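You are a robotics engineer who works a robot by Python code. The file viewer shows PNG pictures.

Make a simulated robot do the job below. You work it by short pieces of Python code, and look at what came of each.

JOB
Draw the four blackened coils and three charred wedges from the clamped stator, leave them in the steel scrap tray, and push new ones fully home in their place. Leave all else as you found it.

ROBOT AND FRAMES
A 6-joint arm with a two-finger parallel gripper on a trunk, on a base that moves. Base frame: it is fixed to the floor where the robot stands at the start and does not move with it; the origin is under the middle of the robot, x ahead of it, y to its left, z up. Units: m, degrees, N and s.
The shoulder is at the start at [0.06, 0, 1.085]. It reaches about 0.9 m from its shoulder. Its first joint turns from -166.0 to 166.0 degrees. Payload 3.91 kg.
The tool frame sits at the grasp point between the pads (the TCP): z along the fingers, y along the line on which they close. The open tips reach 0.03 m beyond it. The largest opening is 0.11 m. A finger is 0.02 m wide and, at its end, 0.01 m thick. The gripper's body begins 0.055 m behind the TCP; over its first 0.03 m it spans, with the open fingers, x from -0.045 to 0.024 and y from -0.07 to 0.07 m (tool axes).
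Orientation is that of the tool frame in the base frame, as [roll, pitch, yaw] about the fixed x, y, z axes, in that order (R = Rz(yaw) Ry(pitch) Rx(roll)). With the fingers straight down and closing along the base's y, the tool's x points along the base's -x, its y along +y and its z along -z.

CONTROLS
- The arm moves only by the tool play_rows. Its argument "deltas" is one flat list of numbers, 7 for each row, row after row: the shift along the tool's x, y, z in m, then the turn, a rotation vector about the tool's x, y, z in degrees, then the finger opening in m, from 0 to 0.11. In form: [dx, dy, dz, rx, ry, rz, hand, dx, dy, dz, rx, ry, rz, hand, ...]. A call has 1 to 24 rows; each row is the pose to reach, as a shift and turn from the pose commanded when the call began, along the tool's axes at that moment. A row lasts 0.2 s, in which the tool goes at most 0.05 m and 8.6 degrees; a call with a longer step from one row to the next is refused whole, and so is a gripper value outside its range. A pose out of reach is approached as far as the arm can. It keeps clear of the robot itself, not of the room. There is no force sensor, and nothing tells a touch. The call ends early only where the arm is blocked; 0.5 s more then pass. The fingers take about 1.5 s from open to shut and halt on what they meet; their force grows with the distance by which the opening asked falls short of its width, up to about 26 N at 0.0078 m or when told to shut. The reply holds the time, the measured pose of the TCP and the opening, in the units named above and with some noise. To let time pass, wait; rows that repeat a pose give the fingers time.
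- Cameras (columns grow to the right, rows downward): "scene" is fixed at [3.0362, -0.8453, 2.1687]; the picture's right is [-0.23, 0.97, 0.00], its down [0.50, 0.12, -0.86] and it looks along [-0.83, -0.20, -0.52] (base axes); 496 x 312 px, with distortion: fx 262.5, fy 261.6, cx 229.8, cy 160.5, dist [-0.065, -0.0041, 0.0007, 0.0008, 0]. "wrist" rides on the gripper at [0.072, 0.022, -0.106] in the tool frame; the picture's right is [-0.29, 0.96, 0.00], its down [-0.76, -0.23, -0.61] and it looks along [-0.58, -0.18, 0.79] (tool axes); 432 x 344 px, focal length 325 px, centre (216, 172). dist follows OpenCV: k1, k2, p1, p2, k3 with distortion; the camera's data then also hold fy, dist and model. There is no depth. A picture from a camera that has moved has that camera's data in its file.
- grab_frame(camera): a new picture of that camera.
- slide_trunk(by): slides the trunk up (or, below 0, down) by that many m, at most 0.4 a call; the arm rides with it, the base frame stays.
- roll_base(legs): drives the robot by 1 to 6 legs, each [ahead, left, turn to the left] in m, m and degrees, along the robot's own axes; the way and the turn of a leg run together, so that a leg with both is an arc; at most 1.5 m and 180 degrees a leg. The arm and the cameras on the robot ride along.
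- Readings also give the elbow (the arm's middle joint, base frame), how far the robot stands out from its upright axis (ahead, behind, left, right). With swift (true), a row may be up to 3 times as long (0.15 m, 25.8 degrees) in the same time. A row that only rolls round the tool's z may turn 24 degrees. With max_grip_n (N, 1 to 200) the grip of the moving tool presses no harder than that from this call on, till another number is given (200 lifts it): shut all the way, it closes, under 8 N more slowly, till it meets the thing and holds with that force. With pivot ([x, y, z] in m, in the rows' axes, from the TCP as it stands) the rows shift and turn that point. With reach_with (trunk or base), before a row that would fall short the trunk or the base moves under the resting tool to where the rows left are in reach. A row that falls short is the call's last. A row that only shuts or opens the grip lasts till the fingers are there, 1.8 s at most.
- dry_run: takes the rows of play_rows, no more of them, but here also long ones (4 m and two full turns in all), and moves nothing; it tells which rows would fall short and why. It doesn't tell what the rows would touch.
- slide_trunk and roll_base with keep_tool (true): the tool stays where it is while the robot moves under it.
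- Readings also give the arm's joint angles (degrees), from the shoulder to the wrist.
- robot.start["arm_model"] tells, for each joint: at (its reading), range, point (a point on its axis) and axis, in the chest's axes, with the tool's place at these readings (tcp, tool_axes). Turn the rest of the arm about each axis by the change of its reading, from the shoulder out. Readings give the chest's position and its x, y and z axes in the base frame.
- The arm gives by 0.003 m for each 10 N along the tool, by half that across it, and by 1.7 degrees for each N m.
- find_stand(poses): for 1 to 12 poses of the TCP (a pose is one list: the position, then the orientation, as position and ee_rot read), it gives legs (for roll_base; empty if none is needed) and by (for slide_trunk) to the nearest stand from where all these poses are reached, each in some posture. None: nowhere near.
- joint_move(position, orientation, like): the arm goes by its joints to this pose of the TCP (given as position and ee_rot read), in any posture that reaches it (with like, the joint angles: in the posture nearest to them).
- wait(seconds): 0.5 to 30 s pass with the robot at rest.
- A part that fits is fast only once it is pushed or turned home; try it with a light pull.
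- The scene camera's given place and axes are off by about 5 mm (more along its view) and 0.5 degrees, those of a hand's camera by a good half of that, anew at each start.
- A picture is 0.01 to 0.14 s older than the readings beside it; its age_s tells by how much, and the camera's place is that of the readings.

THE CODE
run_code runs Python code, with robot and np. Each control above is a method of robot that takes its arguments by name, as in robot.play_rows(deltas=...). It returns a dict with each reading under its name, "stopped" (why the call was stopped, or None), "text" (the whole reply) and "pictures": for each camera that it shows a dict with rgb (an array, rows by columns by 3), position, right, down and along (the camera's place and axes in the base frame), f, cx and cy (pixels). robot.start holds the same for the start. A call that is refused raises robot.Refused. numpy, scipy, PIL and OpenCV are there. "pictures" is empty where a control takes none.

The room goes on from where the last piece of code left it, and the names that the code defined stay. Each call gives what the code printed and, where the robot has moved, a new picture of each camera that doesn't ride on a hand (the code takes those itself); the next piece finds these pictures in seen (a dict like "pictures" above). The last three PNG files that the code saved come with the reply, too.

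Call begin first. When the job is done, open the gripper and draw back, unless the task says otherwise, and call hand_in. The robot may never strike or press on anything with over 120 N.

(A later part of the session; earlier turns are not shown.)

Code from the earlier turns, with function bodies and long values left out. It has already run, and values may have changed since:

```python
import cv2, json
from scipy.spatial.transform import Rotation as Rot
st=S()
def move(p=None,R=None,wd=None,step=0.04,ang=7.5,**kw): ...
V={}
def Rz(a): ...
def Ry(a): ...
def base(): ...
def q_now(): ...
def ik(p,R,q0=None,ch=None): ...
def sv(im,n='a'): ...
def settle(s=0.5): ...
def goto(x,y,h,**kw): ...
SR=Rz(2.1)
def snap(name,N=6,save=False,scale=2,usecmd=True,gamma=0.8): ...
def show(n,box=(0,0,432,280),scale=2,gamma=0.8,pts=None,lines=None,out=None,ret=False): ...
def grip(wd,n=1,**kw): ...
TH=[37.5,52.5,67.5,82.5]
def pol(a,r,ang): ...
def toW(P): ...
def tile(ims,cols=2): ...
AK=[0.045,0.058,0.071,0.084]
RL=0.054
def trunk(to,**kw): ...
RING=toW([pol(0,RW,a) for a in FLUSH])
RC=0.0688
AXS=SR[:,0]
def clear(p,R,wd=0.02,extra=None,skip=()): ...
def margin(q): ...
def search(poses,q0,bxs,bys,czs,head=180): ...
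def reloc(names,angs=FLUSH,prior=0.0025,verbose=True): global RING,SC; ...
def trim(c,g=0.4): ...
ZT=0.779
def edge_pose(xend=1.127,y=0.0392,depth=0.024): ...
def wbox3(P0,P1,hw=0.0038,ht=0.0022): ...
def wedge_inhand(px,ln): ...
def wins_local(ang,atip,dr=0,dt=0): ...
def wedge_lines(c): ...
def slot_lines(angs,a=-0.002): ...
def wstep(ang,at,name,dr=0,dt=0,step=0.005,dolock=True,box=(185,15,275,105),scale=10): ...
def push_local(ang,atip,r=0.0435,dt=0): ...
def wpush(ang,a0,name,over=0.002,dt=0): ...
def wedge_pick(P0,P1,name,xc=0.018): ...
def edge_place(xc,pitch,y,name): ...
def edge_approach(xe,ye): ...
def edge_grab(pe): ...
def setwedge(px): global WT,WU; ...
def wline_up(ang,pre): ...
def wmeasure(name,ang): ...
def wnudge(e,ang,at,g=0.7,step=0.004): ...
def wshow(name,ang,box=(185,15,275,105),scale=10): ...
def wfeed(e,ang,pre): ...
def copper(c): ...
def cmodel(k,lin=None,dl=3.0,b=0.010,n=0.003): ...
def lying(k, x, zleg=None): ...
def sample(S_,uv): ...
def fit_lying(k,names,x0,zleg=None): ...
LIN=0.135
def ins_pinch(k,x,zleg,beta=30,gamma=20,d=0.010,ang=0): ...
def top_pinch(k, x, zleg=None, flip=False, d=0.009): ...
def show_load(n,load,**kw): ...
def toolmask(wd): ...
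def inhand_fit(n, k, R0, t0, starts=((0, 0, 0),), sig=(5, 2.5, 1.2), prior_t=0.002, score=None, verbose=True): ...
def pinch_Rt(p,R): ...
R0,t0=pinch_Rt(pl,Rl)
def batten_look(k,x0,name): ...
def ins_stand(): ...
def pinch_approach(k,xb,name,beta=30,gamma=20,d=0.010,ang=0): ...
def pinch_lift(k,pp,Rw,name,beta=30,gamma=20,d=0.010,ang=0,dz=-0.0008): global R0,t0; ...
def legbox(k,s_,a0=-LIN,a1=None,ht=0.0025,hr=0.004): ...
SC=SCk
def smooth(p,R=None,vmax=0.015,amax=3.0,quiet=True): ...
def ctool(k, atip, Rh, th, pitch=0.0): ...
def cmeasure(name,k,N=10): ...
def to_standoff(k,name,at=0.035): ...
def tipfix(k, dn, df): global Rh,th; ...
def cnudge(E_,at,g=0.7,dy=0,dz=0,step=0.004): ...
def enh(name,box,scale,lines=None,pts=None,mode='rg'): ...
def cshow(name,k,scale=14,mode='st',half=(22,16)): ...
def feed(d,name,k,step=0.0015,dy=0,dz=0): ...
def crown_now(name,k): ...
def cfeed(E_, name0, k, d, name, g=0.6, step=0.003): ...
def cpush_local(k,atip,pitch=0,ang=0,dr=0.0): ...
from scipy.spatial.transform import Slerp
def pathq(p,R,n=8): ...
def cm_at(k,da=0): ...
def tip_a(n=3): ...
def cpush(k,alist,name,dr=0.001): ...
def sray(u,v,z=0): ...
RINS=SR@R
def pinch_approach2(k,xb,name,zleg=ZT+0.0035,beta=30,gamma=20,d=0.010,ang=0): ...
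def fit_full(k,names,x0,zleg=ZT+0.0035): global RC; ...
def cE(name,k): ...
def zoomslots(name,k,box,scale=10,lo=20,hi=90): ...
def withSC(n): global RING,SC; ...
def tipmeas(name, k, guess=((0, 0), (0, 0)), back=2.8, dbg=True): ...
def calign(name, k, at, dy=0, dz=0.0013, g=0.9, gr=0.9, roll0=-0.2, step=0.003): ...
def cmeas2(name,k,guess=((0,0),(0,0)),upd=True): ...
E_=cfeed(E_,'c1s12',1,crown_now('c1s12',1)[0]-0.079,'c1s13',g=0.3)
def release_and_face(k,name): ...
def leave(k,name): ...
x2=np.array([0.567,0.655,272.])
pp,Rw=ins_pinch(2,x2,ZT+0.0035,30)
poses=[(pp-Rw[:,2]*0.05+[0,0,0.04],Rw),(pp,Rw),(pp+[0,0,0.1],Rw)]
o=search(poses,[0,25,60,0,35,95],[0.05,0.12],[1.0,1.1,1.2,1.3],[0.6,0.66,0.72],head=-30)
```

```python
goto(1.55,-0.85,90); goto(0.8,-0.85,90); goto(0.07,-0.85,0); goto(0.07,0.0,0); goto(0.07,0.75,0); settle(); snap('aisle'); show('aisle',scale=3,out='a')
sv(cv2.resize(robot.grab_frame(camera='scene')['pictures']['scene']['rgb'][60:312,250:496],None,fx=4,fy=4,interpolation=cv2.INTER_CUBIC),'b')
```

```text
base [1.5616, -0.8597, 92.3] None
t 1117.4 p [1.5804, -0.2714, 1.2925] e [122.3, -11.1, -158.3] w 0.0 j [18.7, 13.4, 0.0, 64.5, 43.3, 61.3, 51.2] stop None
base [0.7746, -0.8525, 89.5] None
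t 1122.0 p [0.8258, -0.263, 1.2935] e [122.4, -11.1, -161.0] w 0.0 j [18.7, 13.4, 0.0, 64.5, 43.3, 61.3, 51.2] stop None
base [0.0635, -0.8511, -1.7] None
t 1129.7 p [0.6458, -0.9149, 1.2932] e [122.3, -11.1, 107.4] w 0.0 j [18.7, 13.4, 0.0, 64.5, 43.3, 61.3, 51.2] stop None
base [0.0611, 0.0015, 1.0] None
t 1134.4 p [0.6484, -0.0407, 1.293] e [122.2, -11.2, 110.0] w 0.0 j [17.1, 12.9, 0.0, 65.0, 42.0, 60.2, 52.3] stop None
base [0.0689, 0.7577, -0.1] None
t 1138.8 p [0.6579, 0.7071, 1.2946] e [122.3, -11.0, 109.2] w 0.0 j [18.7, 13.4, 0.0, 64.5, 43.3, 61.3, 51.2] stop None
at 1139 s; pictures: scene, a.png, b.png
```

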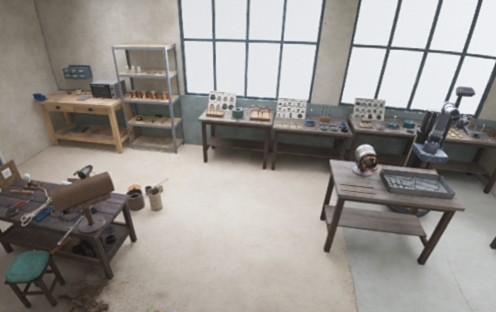

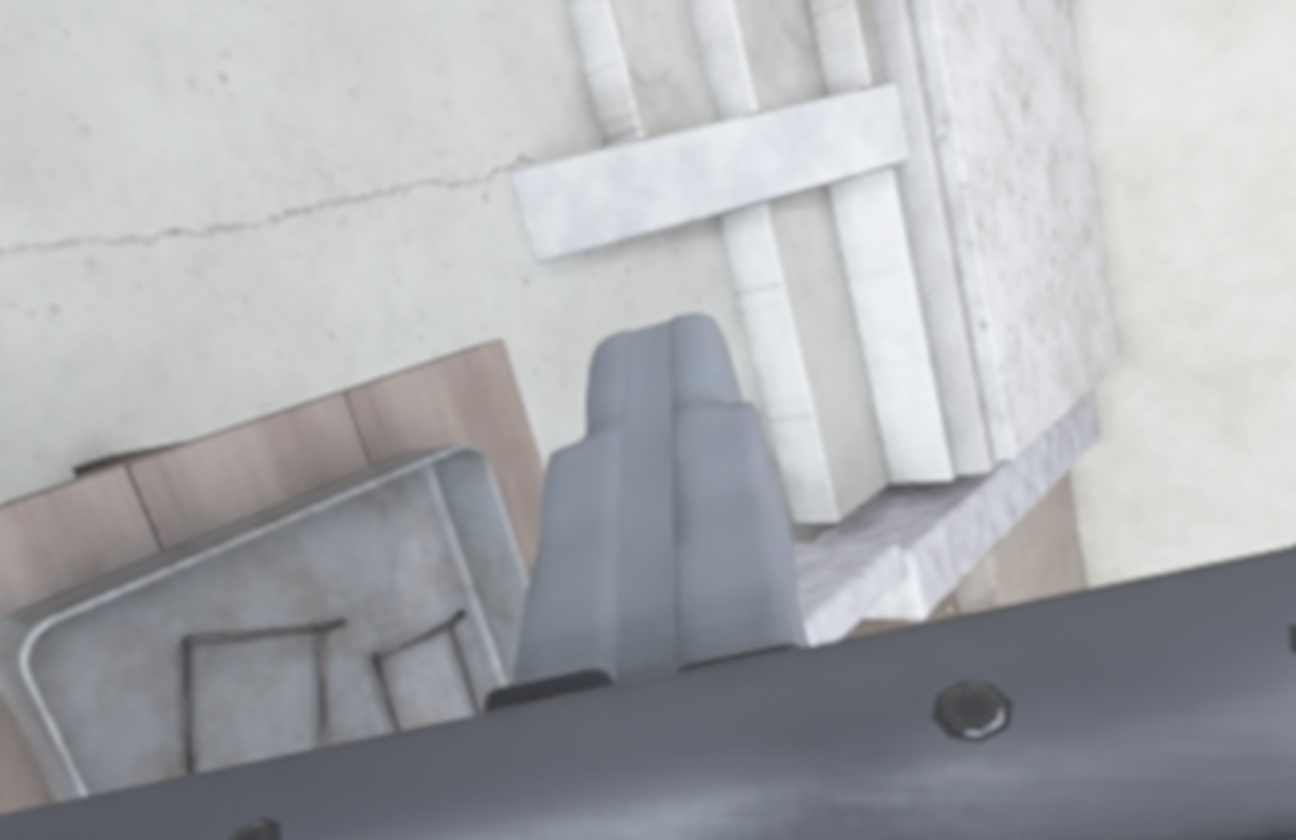

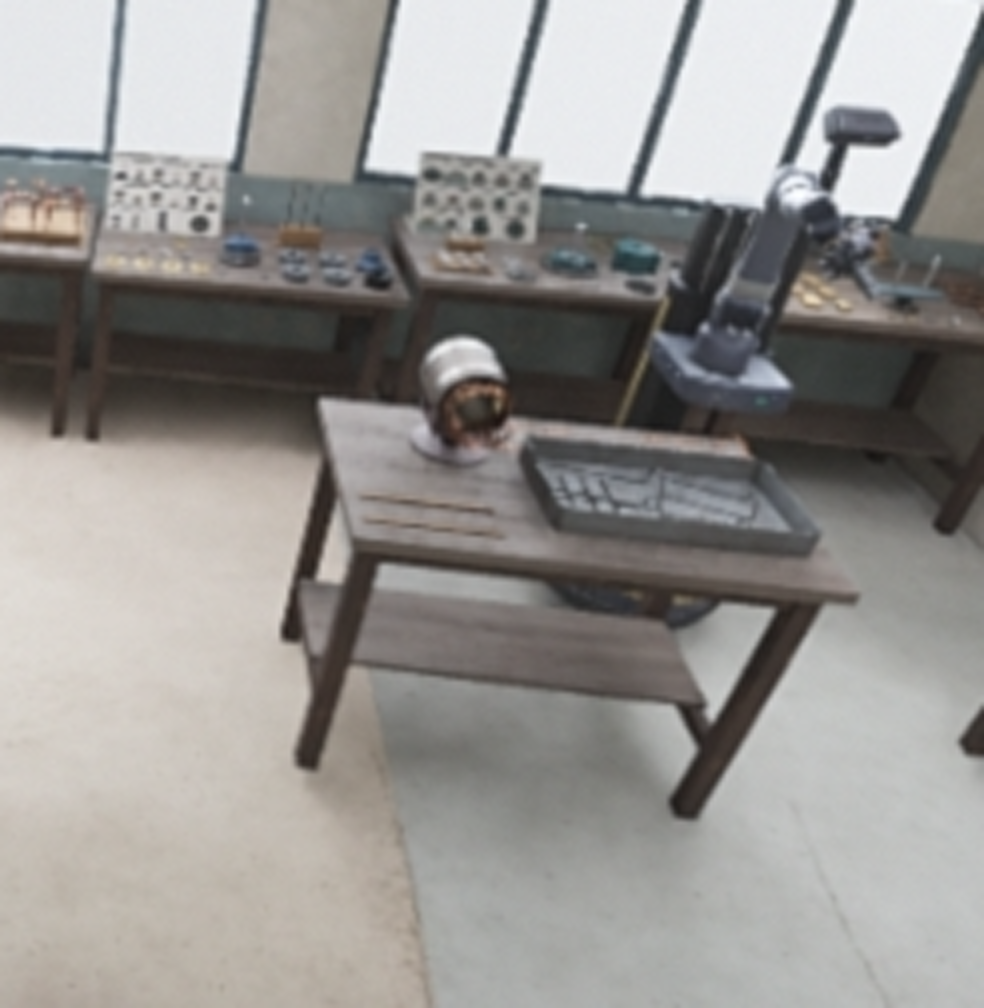

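```python
goto(0.10,1.15,0); settle(); snap('left0')
goto(0.12,1.2,-35)
c=V['left0']
def floorgrid(xs,ys): return [np.array([[x,y,0] for y in np.linspace(ys[0],ys[-1],20)]) for x in xs]+[np.array([[x,y,0] for x in np.linspace(xs[0],xs[-1],20)]) for y in ys]
show('left0',scale=3,lines=floorgrid([1.0,1.5,1.9],[0.8,1.1,1.42]),out='b')
pp,Rw=ins_pinch(2,x2,ZT+0.0035,30)
P=np.array([0.55,0.70,1.29]); pathq(P,Rw,4); move(P,Rw,wd=0.018,quiet=True); trunk(0.70)
```

```text
base [0.105, 1.1461, 0.0] None
t 1142.0 p [0.6877, 1.095, 1.2971] e [122.3, -11.0, 109.2] w 0.0 j [18.7, 13.4, 0.0, 64.2, 43.1, 61.5, 51.4] stop None
base [0.1172, 1.1966, -35.3] None
t 1145.0 p [0.5687, 0.8188, 1.2976] e [122.3, -11.1, 73.9] w 0.0 j [18.7, 13.4, 0.0, 64.0, 43.2, 61.7, 51.6] stop None
[16. 13. 65. 32. 51. 65.] 0.0 842.8
[14. 13. 65. 15. 43. 85.] 0.0 813.6
[ 11.  16.  64.  -7.  40. 109.] 0.0 786.8
[  8.  20.  59. -28.  44. 132.] 0.0 762.2
chest [0.1177, 1.1968, 0.7031]
t 1151.7 p [0.5492, 0.6999, 0.9903] e [118.4, -9.8, 19.7] w 0.018 j [8.9, 18.9, 0.0, 60.7, -27.2, 43.2, 131.7] stop None
at 1152 s; pictures: scene, b.png
```

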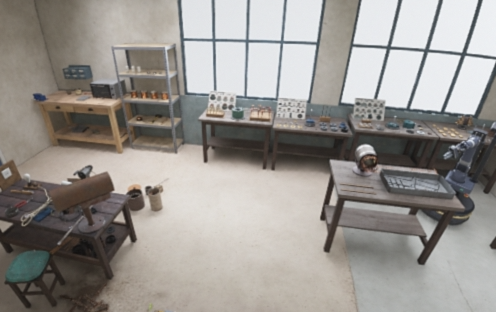

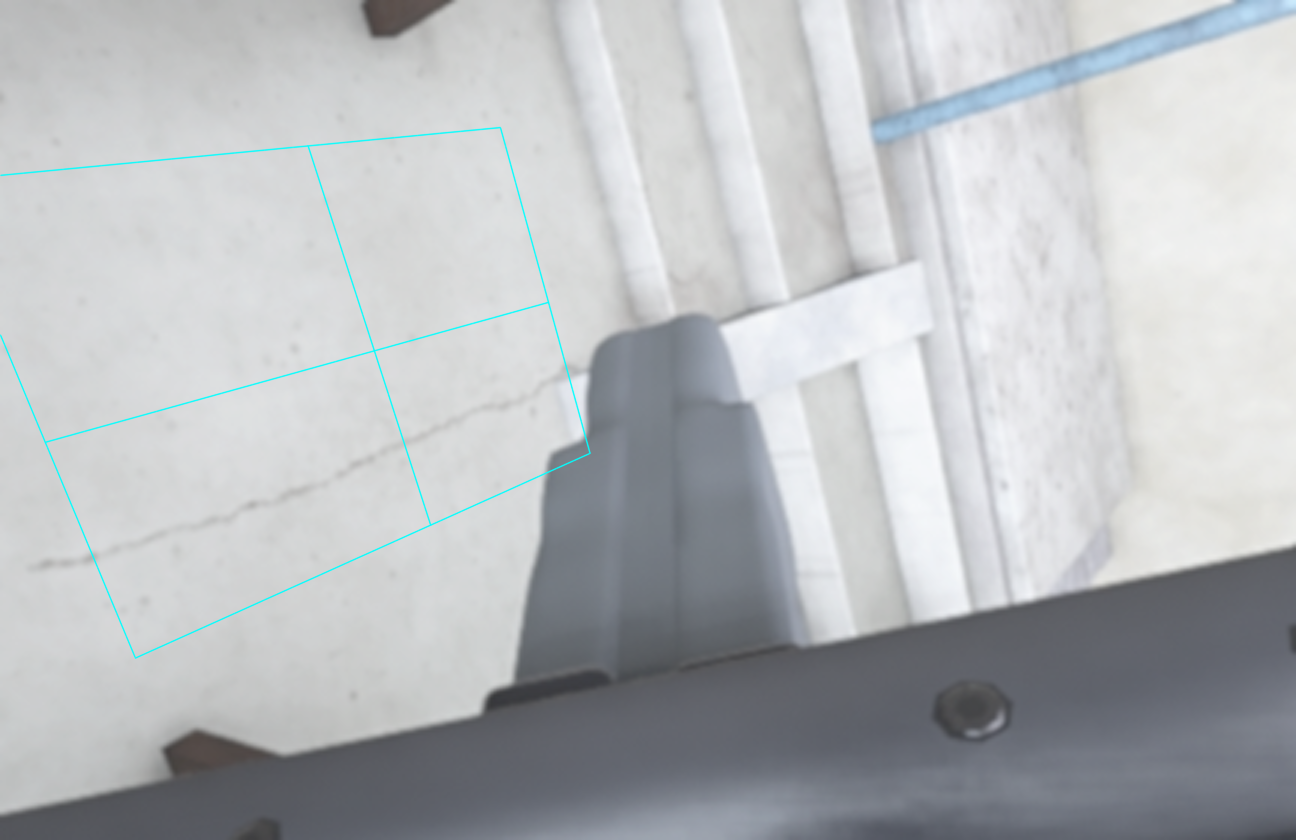

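```python
settle(); snap('k2a0'); trunk(0.63)
P=pp-Rw[:,2]*0.03+[0,0,0.13]; Rv=Rz(2-90)@Ry(20)@Rz(88)@Rw; print(clear(P,Rv,0.018),ik(P,Rv)); move(P,Rv,quiet=True); settle(); snap('k2a')
P=pp-Rw[:,2]*0.07+[0,0,0.05]; print(clear(P,Rw,0.018)); move(P,Rw,quiet=True); settle(); snap('k2b')
x2=fit_lying(2,['k2a','k2b'],x2); R_,t_=lying(2,x2)
sv(tile([show(n,scale=2,lines=[cmodel(2)@R_.T+t_],ret=True) for n in ('k2a','k2b')]),'b')
```

```text
chest [0.1188, 1.1976, 0.6287]
t 1153.7 p [0.5481, 0.7006, 0.9174] e [118.4, -9.8, 19.7] w 0.018 j [8.8, 19.0, 0.0, 60.4, -27.2, 43.4, 131.6] stop None
[(153, 'fing', 'tray'), (167, 'fing', 'table'), (197, 'body', 'table'), (222, 'back', 'table')] (array([ 12.6067,  35.2188,  15.4784,  -7.275 ,  85.8583, 120.2871]), np.float64(4.696062493063554e-11))
[(110, 'fing', 'table'), (132, 'body', 'table'), (144, 'fing', 'tray'), (157, 'back', 'table')]
fit 2 [  0.5627   0.6453 271.7826] 0.617
at 1157 s; pictures: scene, b.png
```

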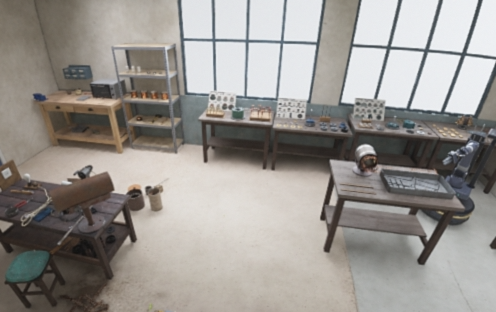

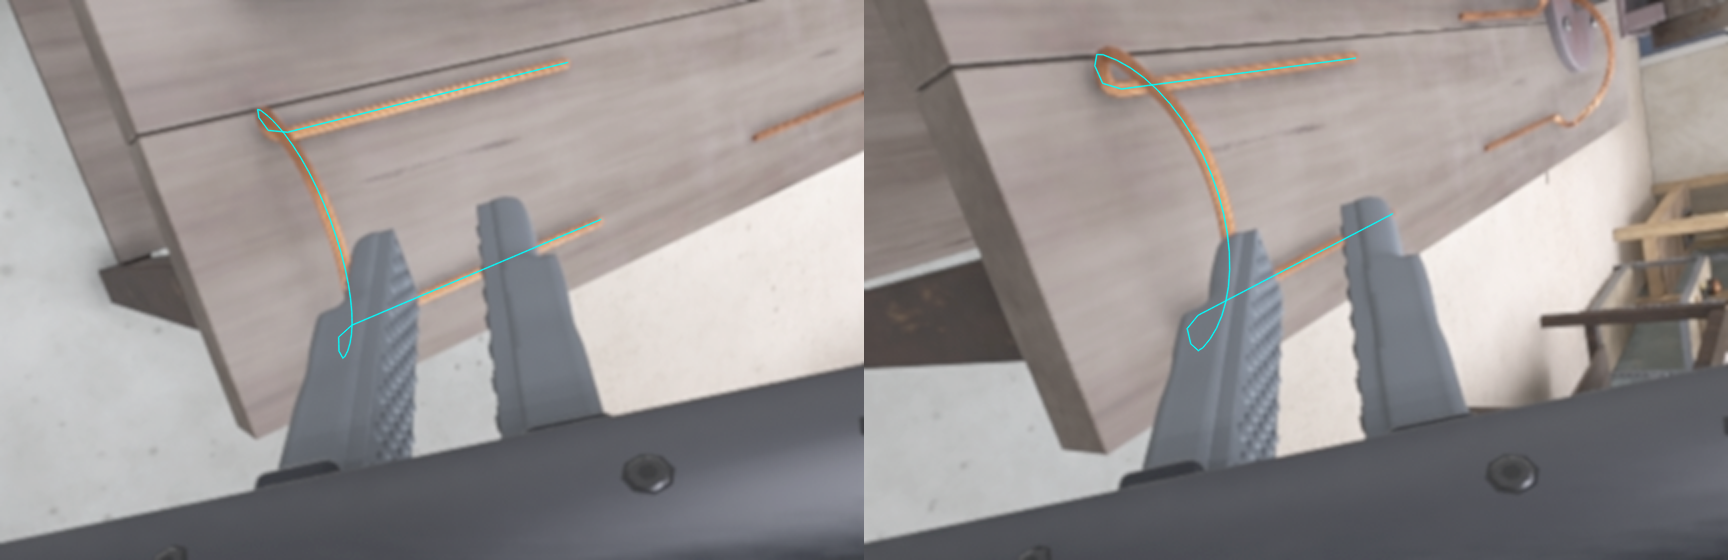

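```python
pp,Rw=pinch_approach2(2,x2,'k2c',beta=30)
xf=fit_full(2,['k2a','k2b','k2c'],x2)
```

```text
[(26, 'body', 'table'), (27, 'fing', 'table'), (52, 'back', 'table'), (98, 'fing', 'tray')]
t 1159.2 p [0.5462, 0.6847, 0.8529] e [118.7, -9.8, 19.2] w 0.018 j [10.3, 20.7, 0.0, 69.2, -32.4, 34.1, 138.6] stop None
[  0.5626   0.645  271.7469   0.0668   0.7839] 0.6367828051249186
at 1160 s; pictures: scene, a.png
```

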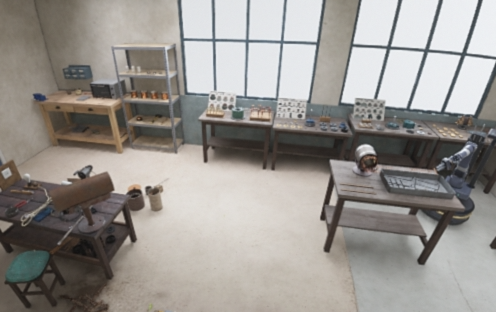

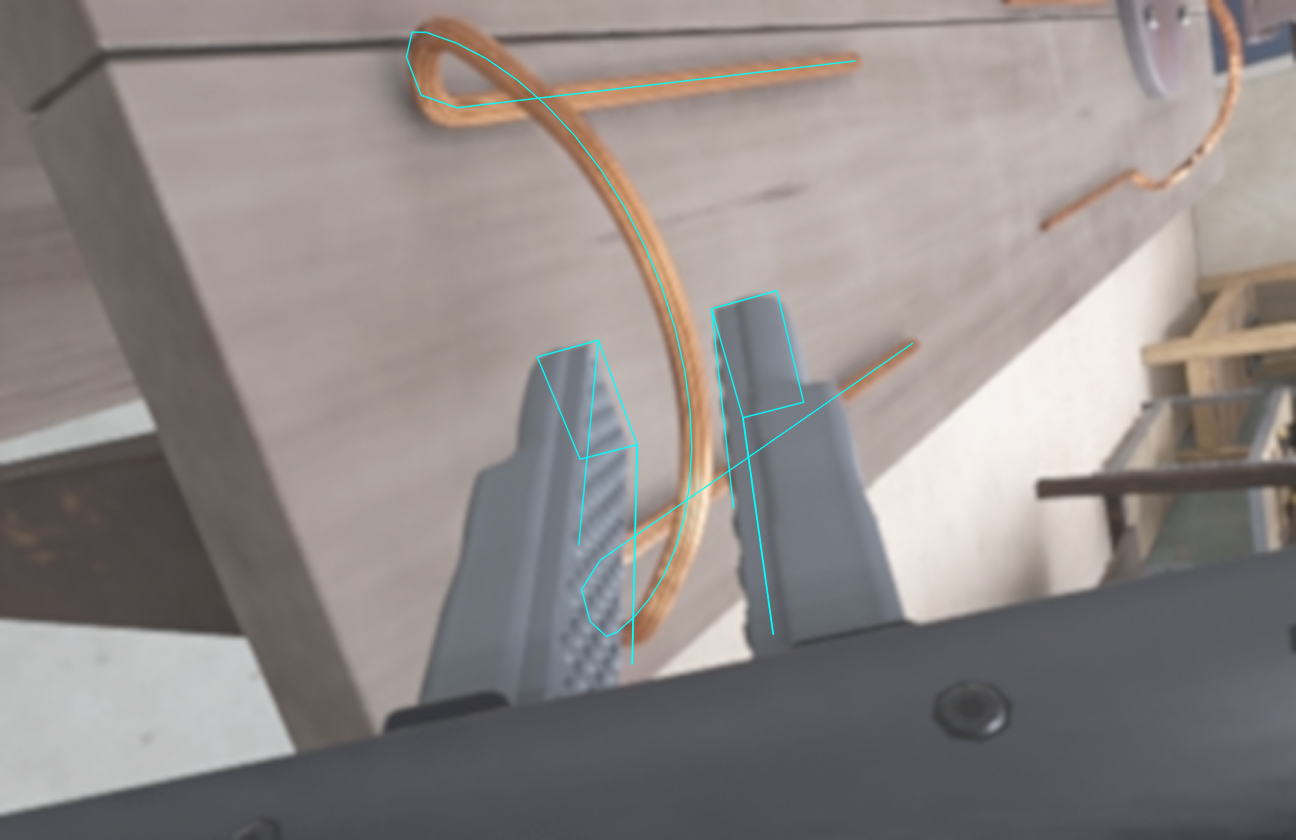

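```python
pinch_lift(2,pp+[-0.001,0,0],Rw,'k2p',beta=30,dz=-0.0005)
Rh,th=R0.copy(),t0.copy()
for n in ('k2p0','k2p1'): tipmeas(n,2)
```

```text
w 0.0061
w 0.0061
k2p0 -1 off [ 0.73 -0.52] width 6.6
k2p0 1 off [0.91 1.32] width 5.2
k2p1 -1 off [-2.24  0.59] width 6.7
k2p1 1 off [-2.51  1.98] width 5.0
at 1167 s; pictures: scene, a.png
```

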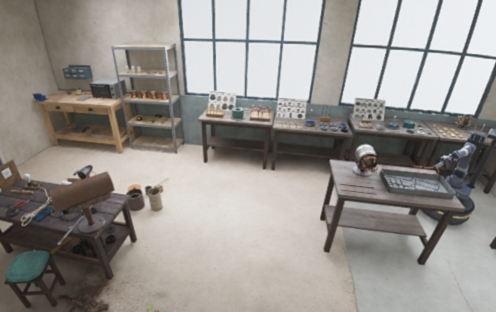

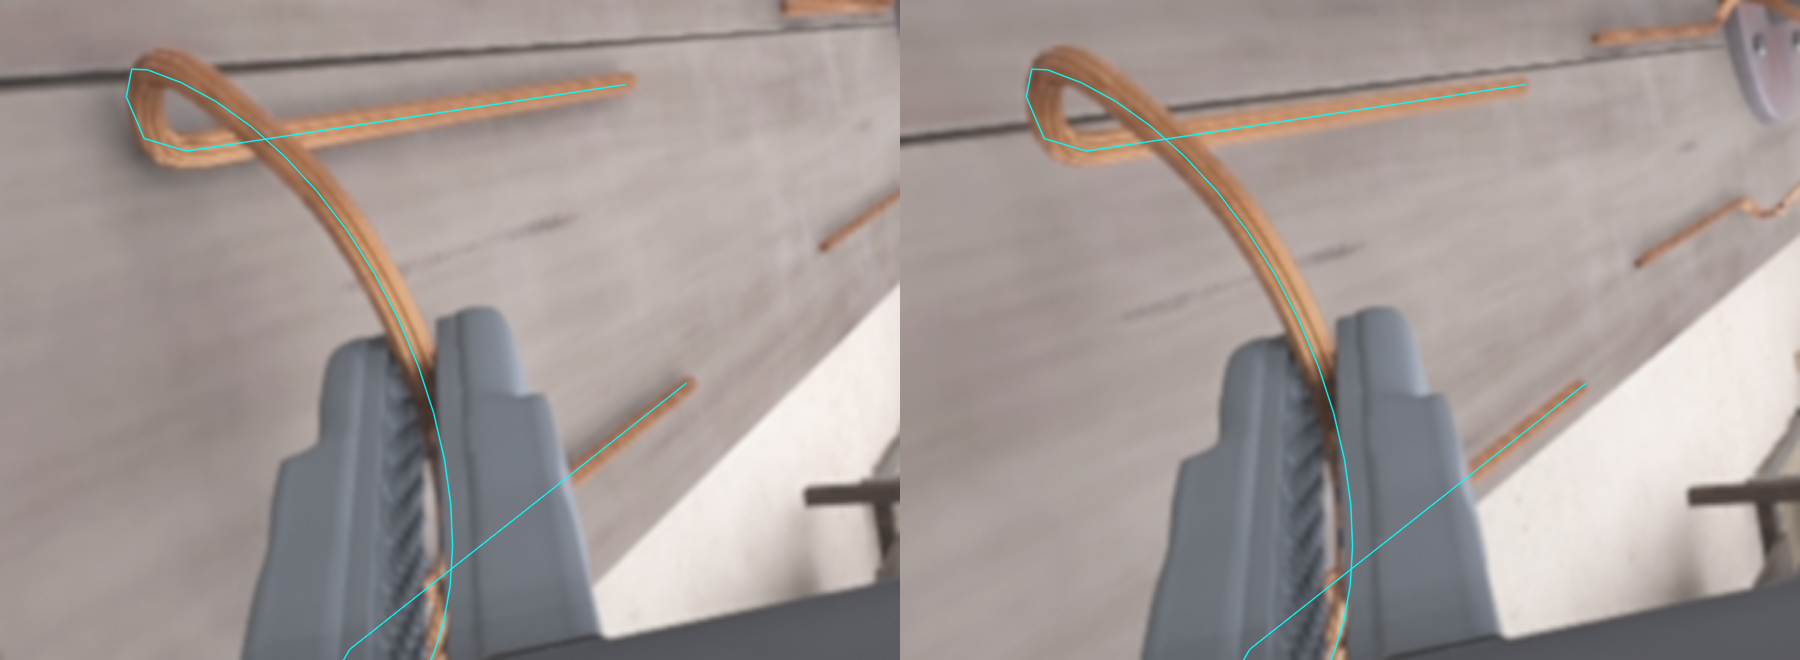

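```python
def crownW(k): return st.p+st.R@(Rh@np.array([AK[k],0,RC])+th)
def coil_pose(k,crown,head,tilt):
    Rc=Rz(head-180)@Ry(-tilt); R=Rc@Rh.T; return np.array(crown)-R@(Rh@np.array([AK[k],0,RC])+th),R
def lowest(k,p=None,R=None):
    p=st.p if p is None else p; R=st.R if R is None else R
    return ((cmodel(k)@Rh.T+th)@R.T+p)[:,2].min()
ld=cmodel(2)@Rh.T+th
cw=crownW(2); print(cw)
p,R=coil_pose(2,cw+[-0.0,0.06,0.11],272,25); print(ik(p,R),lowest(2,p,R),clear(p,R,0.006,ld))
smooth(p,R,vmax=0.012,amax=2.5); trunk(0.90); 
cw=crownW(2); p,R=coil_pose(2,cw+[-0.06,0.03,0.0],285,55); print(ik(p,R),lowest(2,p,R))
smooth(p,R,vmax=0.015,amax=3); trunk(1.03); settle(); snap('k2q'); tipmeas('k2q',2,np.array([[-2.2,0.6],[-2.5,2]])); print(lowest(2))
sv(show_load('k2q',ld,box=(80,0,380,220),scale=3))
```

```text
[0.5617 0.6453 0.8701]
(array([ 11.4009,  40.4087,   2.    ,  -5.6709,  98.0357, 122.0212]), np.float64(0.16831569556887208)) 0.849450521620589 [(60, 'load', 'tray'), (69, 'load', 'table'), (165, 'fing', 'tray'), (182, 'fing', 'table')]
chest [0.119, 1.1961, 0.8987]
t 1174.2 p [0.5551, 0.7169, 1.2669] e [143.4, -16.6, 13.6] w 0.0061 j [11.7, 39.9, 0.0, 2.8, -5.3, 97.8, 122.2] stop None
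(array([ 23.5373,  36.7891,   8.831 ,  21.3077, 115.    , 118.5187]), np.float64(5.472934969546142)) 1.0551583606293748
STOP/SHORT None 0.057173235051198985
t: 1175.3
position: [0.5494, 0.719, 1.2632]
ee_rot: [145.1, -16.6, 14.2]
width: 0.0061
joint angles: [12.6, 40.5, 0.0, 1.2, -3.5, 100.3, 121.3]
out of reach, approached as far as the arm can: row 4 (row 4: joint 3 at its end (1 is at the shoulder); short by 0.003 m and 2.0 degrees)
joints allow a turn about the tool's z of: [50.0, -290.0]
chest [0.1181, 1.196, 1.0296]
t 1177.3 p [0.5504, 0.7182, 1.3945] e [145.2, -16.7, 14.1] w 0.0061 j [12.6, 40.0, 0.0, 2.2, -3.5, 99.7, 121.3] stop None
k2q -1 off [-0.64  2.18] width 5.0
k2q 1 off [-6.17 -0.07] width 4.0
1.242694799670425
at 1178 s; pictures: scene, a.png
```

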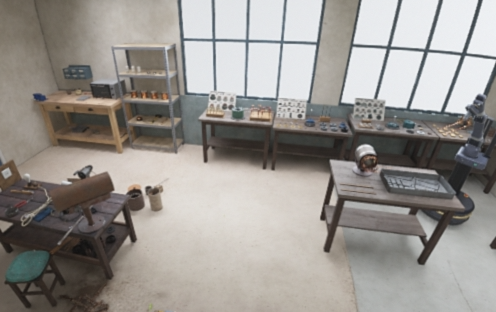

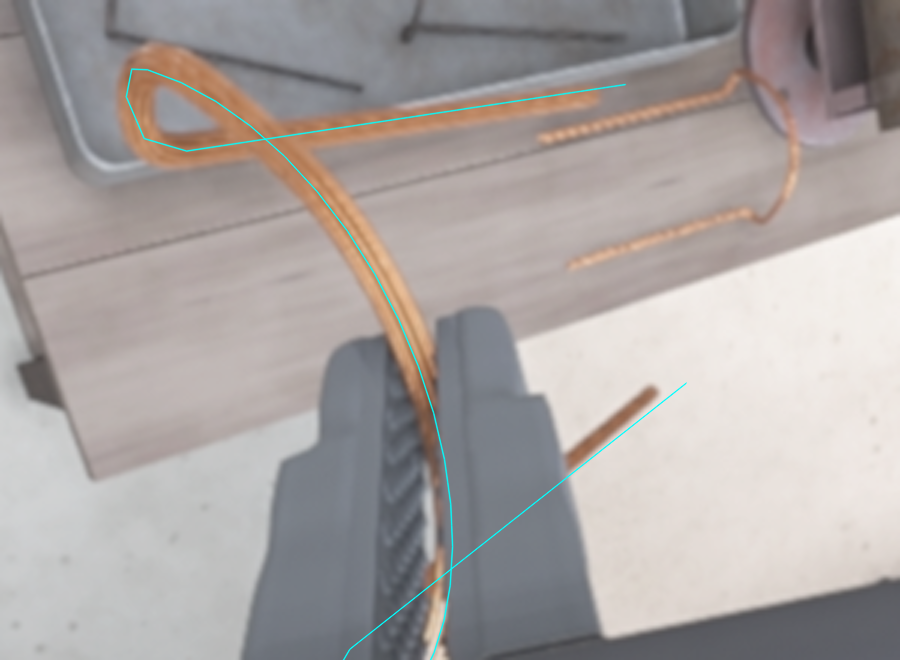

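```python
def chk(p,R,n=6,verbose=False):
    q=q_now(); sl=Slerp([0,1],Rot.from_matrix([st.R,R])); ms=[]
    for s in np.linspace(0,1,n+1)[1:]:
        q,e=ik(st.p+(p-st.p)*s,sl(s).as_matrix(),q); ms.append(round(margin(q)) if e<0.05 else -99)
    print('q',np.round(q),'margins',ms); return ms
cw=crownW(2); print(cw)
p,R=coil_pose(2,cw+[-0.04,0.03,-0.10],275,28); ms=chk(p,R); assert min(ms)>-50; smooth(p,R,vmax=0.012)
cw=crownW(2); p,R=coil_pose(2,cw+[0.02,0.06,-0.02],300,52); ms=chk(p,R); print(lowest(2,p,R))
```

```text
[0.5578 0.7083 1.3788]
q [ 15.  19.  54.  -0.  71. 119.] margins [2, 12, 20, 27, 33, 31]
q [ 17.  30.  35.  19. 103. 103.] margins [32, 33, 29, 23, 18, 12]
1.0668045576857952
at 1181 s; pictures: scene
```

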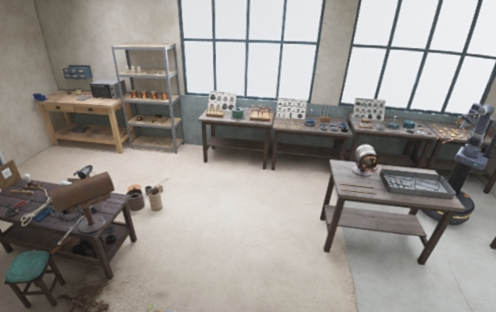

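```python
b=base(); cw=np.r_[b[:2],0]+Rz(b[2])@np.array([0.60,-0.08,1.03+0.185])
p,R=coil_pose(2,cw,b[2],48); ms=chk(p,R); print(lowest(2,p,R)); assert min(ms)>10
smooth(p,R,vmax=0.015,amax=3); trunk(1.13); settle(); snap('k2r'); print(lowest(2))
sv(show_load('k2r',ld,box=(80,0,380,220),scale=3))
```

```text
q [ 17.  37.  33.  23. 103.  77.] margins [32, 34, 30, 25, 18, 12]
1.0297035008798323
chest [0.119, 1.1962, 1.1308]
t 1189.2 p [0.5535, 0.7821, 1.3347] e [167.1, -19.6, 59.1] w 0.0061 j [17.6, 36.2, 0.0, 34.7, 23.4, 102.6, 76.7] stop None
1.1312319576461922
at 1190 s; pictures: scene, a.png
```

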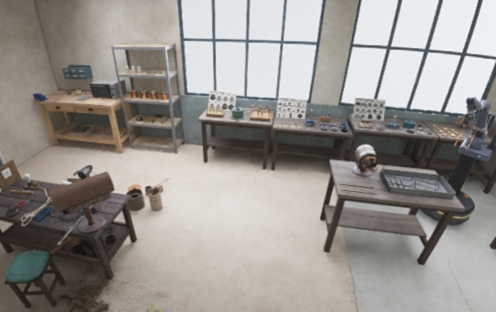

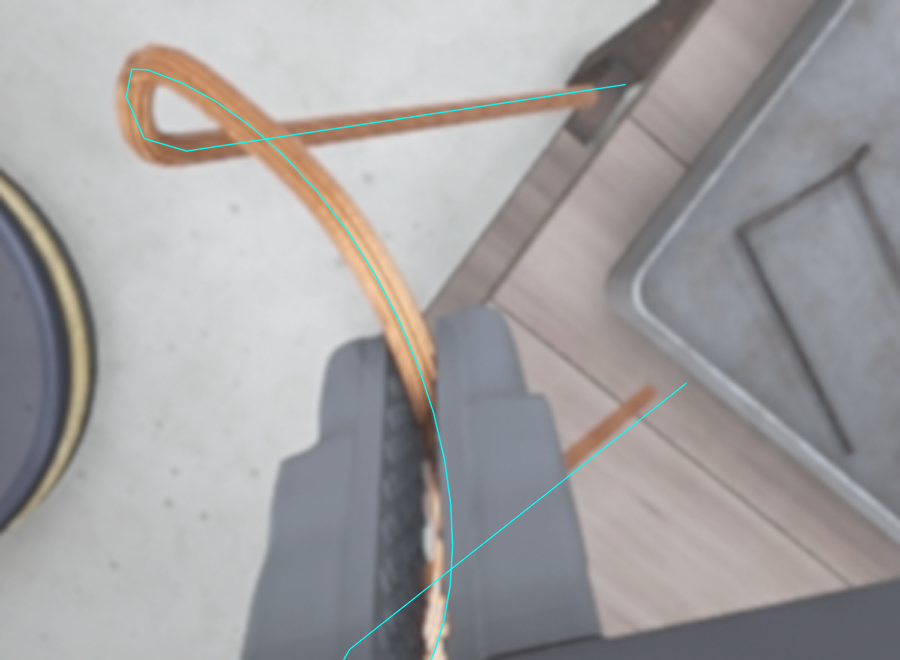

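```python
assert st.w==0
goto(0.07,0.7,0); goto(0.07,-0.5,45); settle(); snap('k2s'); goto(0.25,-0.80,70); goto(0.85,-0.82,90); goto(1.45,-0.72,135); goto(1.58,-0.17,180); settle(); snap('k2t')
sv(tile([show_load(n,ld,box=(80,0,380,220),scale=3) for n in ('k2s','k2t')]))
o,ims=tipmeas('k2t',2,np.array([[-12,4.5],[-13,4]])); sv(tile(ims,2),'b')
```

```text
base [0.0746, 0.7105, -0.7] None
t 1194.2 p [0.6694, 0.6147, 1.3348] e [167.1, -19.5, 93.9] w 0.0061 j [17.5, 36.4, 0.0, 34.4, 23.3, 102.8, 76.8] stop None
base [0.0679, -0.5111, 45.0] None
t 1202.3 p [0.5507, -0.1525, 1.3344] e [167.1, -19.5, 139.3] w 0.0061 j [17.5, 36.4, 0.0, 33.9, 23.3, 103.2, 76.9] stop None
base [0.2496, -0.8069, 69.9] None
t 1206.4 p [0.5424, -0.278, 1.334] e [167.1, -19.5, 164.0] w 0.0061 j [17.6, 36.4, 0.0, 33.9, 23.4, 103.2, 76.9] stop None
base [0.8676, -0.8265, 90.2] None
t 1210.8 p [0.9479, -0.2307, 1.335] e [167.1, -19.6, -175.4] w 0.0061 j [17.5, 36.4, 0.0, 33.9, 23.3, 103.2, 77.0] stop None
base [1.4508, -0.7231, 135.8] None
t 1216.2 p [1.0877, -0.2427, 1.3338] e [167.1, -19.5, -130.0] w 0.0061 j [17.5, 36.4, 0.0, 33.9, 23.3, 103.2, 76.9] stop None
base [1.5803, -0.1739, 179.9] None
t 1221.5 p [0.9864, -0.0909, 1.3355] e [167.2, -19.6, -85.7] w 0.0061 j [19.0, 37.1, 0.0, 33.1, 24.1, 103.9, 75.9] stop None
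k2t -1 off [-13.28   3.38] width 6.4
k2t 1 off [-12.65   3.15] width 6.5
at 1222 s; pictures: scene, a.png, b.png
```

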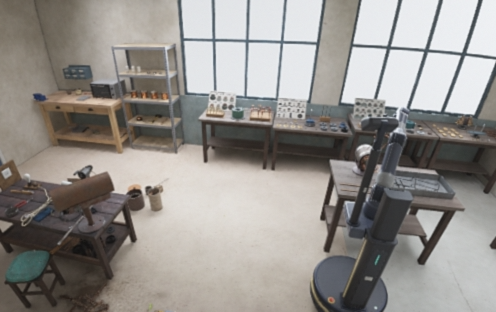

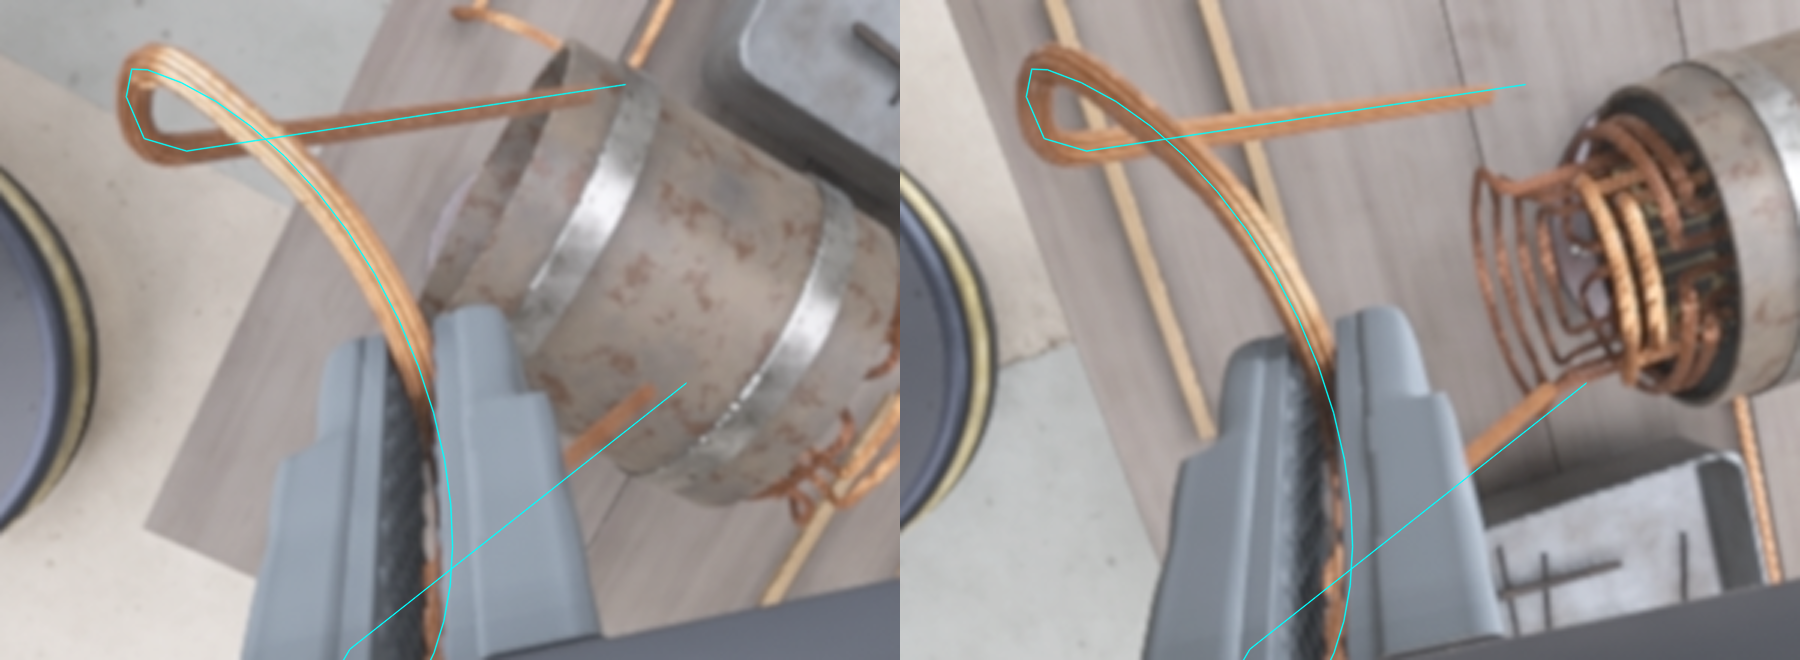

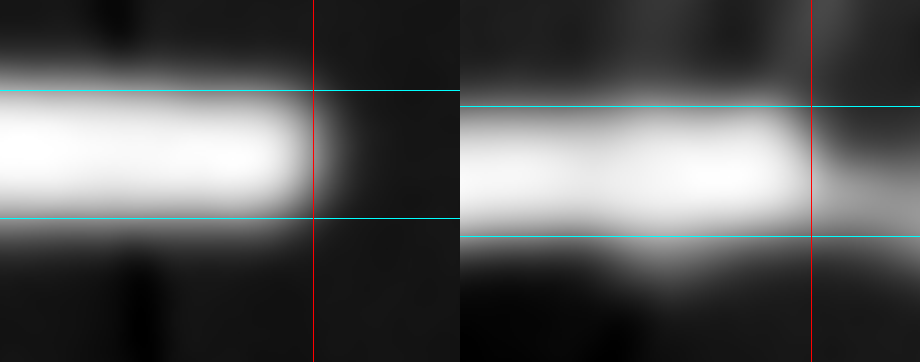

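```python
Rh,th=R0.copy(),t0.copy()
o0,_=tipmeas('k2p0',2,dbg=False); tipfix(2,*o0); c=V['k2p0']
for s_ in (-1,1): print(np.round(c['P']+c['R']@(Rh@pol(-LIN,RL,s_*TH[2])+th),4))
Rh,th=R0.copy(),t0.copy(); tipfix(2,o[0],o[1]+[-0.8,0.5])
cw=crownW(2); p,R=coil_pose(2,[1.065,-0.05,cw[2]-0.01],182,44); ms=chk(p,R); assert min(ms)>5
smooth(p,R,vmax=0.015); print(lowest(2)); trunk(0.87); print(lowest(2),crownW(2))
p,R=ctool(2,0.105,Rh,th); ms=chk(toW(p),SR@R); assert min(ms)>5
smooth(toW(p),SR@R,vmax=0.012,amax=3); E_=cmeas2('c2s0',2,upd=False)
```

```text
tipfix rot [-0.05  0.21 -0.16] res [ 0.3  0.8 -0.2 -0.9]
[0.618  0.4411 0.7823]
[0.5183 0.4385 0.7819]
tipfix rot [-0.69 -3.67 -0.18] res [ 0.2  0.9 -0.1 -1. ]
q [27. 21. 59. 27. 93. 60.] margins [14, 16, 18, 20, 21, 22]
1.1294019519729042
chest [1.5811, -0.1866, 0.8726]
t 1228.2 p [1.0721, -0.0423, 1.0671] e [158.9, -18.4, -80.5] w 0.0061 j [29.4, 21.9, 0.0, 58.6, 27.5, 93.2, 57.6] stop None
0.8722383710479337 [ 1.066  -0.0493  1.0494]
q [37.  9. 98. 71. 57.  5.] margins [29, 26, 24, 22, 21, 21]
c2s0 tips(a,y,z) [[103.8, -1.3, -1.7], [103.8, -1.3, -1.4]] rot [ 0.1 -0.2 -0. ] w 0.0061
c2s0 -1 off [1.38 0.53] width 6.2
c2s0 1 off [-4.54 -0.42] width 10.5
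at 1234 s; pictures: scene, b.png, a.png
```

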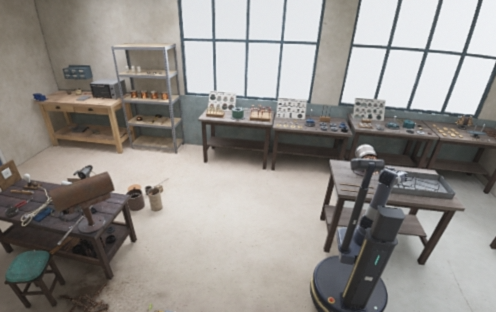

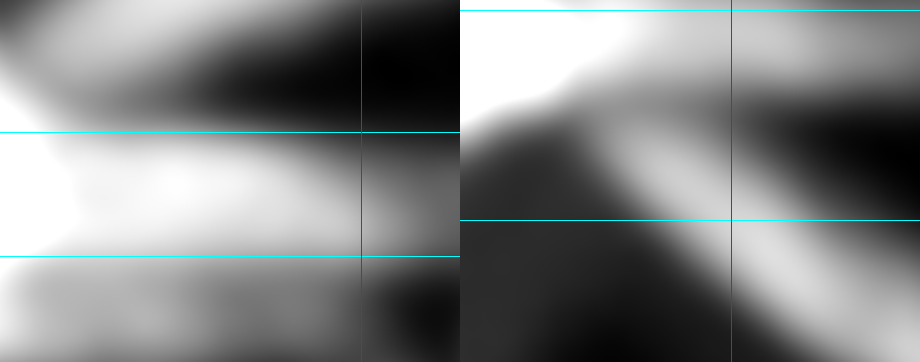

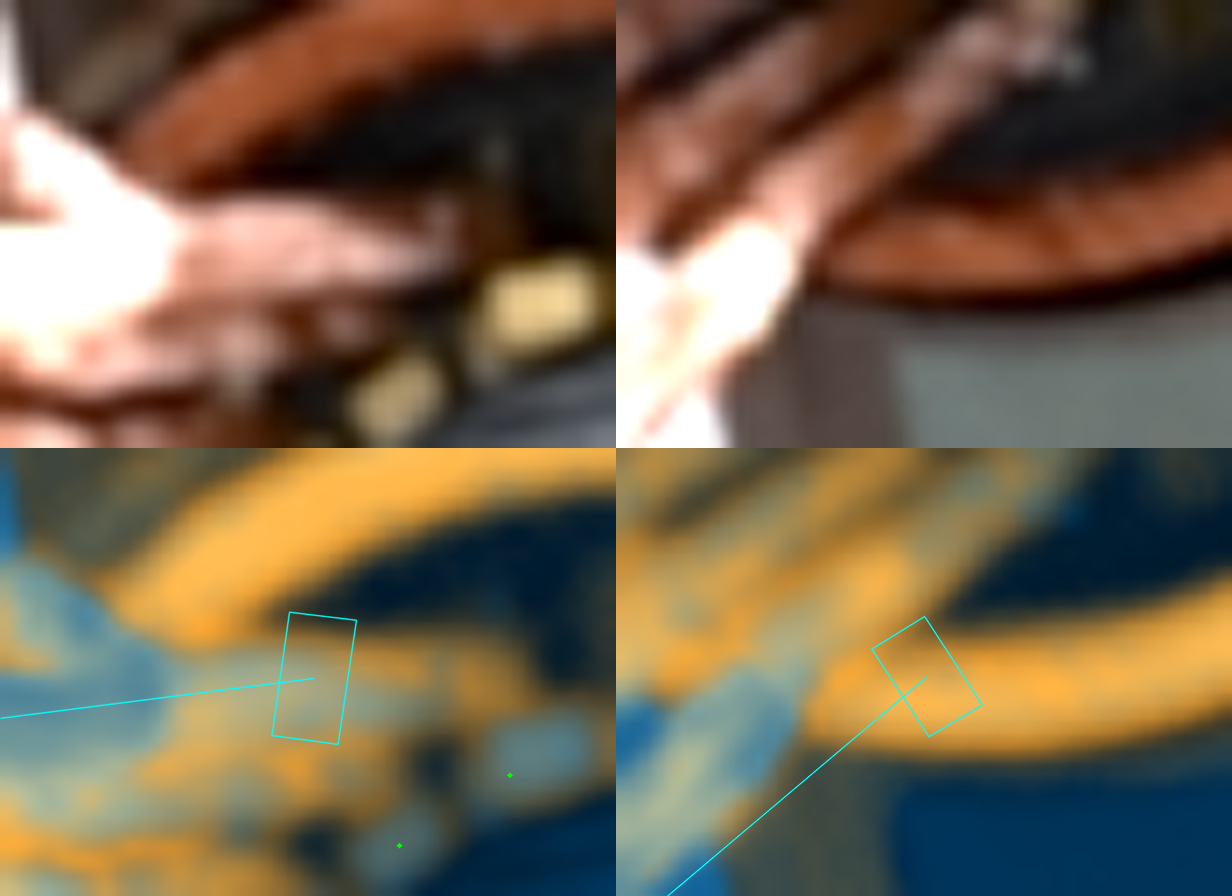

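```python
tipfix(2,[-13.3,2.1],[-12.3,2.9]); print(np.round(cE('c2s0',2)*1e3,1).tolist())
robot.play_rows(deltas=[0,0,0,0,0,0,0.0],max_grip_n=200); settle(3.0); snap('c2s1',N=10)
def slow(p,R=None,v=0.0015,w=0.4):
    return smooth(p,R,vmax=v*1.57,amax=w*1.57)
withSC('c2s0'); p,R=ctool(2,0.095,Rh,th); slow(toW(p+[0,0,0.002]),SR@R); E_=cmeasure('c2s2',2); V['c2s2']['SC']=SC.copy()
sv(tile([cshow(n,2,scale=10) for n in ('c2s1','c2s2')]),'a')
```

```text
tipfix rot [-0.24 -3.54  0.16] res [ 0.3  1.  -0.2 -1.2]
[[107.4, -2.1, -14.1], [107.1, -2.1, -14.3]]
c2s2 tips(a,y,z) [[94.1, 0.4, 1.0], [93.9, 0.4, 1.6]] rot [ 0.3 -0.2  0.1] w 0.0061
at 1241 s; pictures: scene, a.png
```

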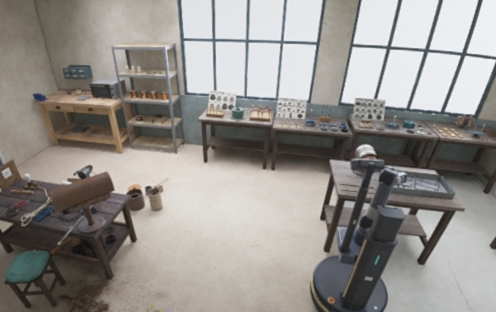

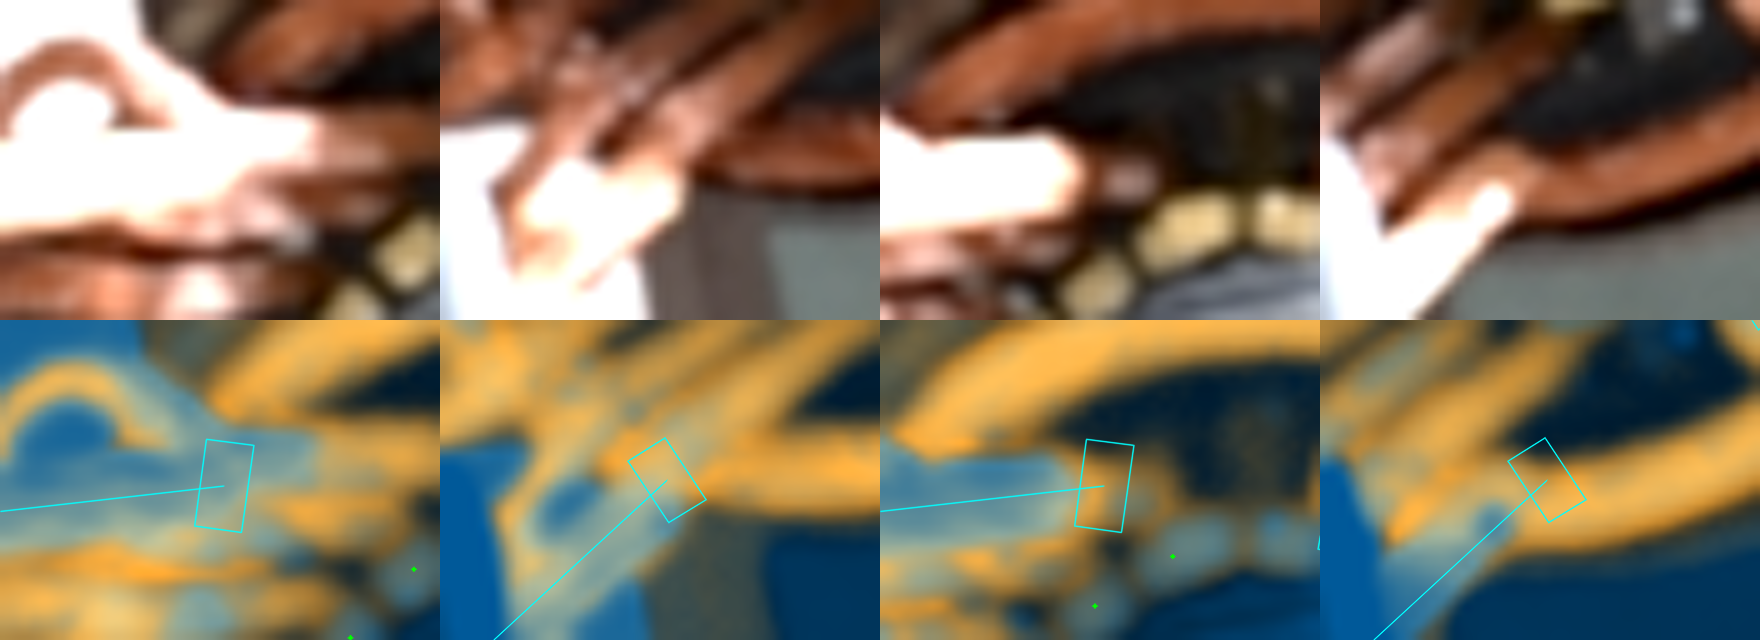

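```python
tipfix(2,[-5.5,1.2],[-5.0,1.6]); withSC('c2s2')
p,R=ctool(2,0.092,Rh,th,pitch=5.0); print(np.round(np.degrees(Rot.from_matrix(R@Rh).as_rotvec()),1))
slow(toW(p+[0,0,0.002]),SR@R); slow(st.p-0.04*AXS,v=0.0025); E_=cmeas2('c2s3',2,upd=False)
```

```text
tipfix rot [-0.04 -1.49 -0.02] res [ 0.1  0.5 -0.1 -0.5]
[-0. -5. -0.]
c2s3 tips(a,y,z) [[53.7, -0.4, 4.8], [53.6, -0.4, 5.1]] rot [ 0.1 -5.2  0. ] w 0.0061
c2s3 -1 off [-3.2   0.14] width 6.4
c2s3 1 off [-3.49  0.98] width 5.6
at 1248 s; pictures: scene, b.png, a.png
```

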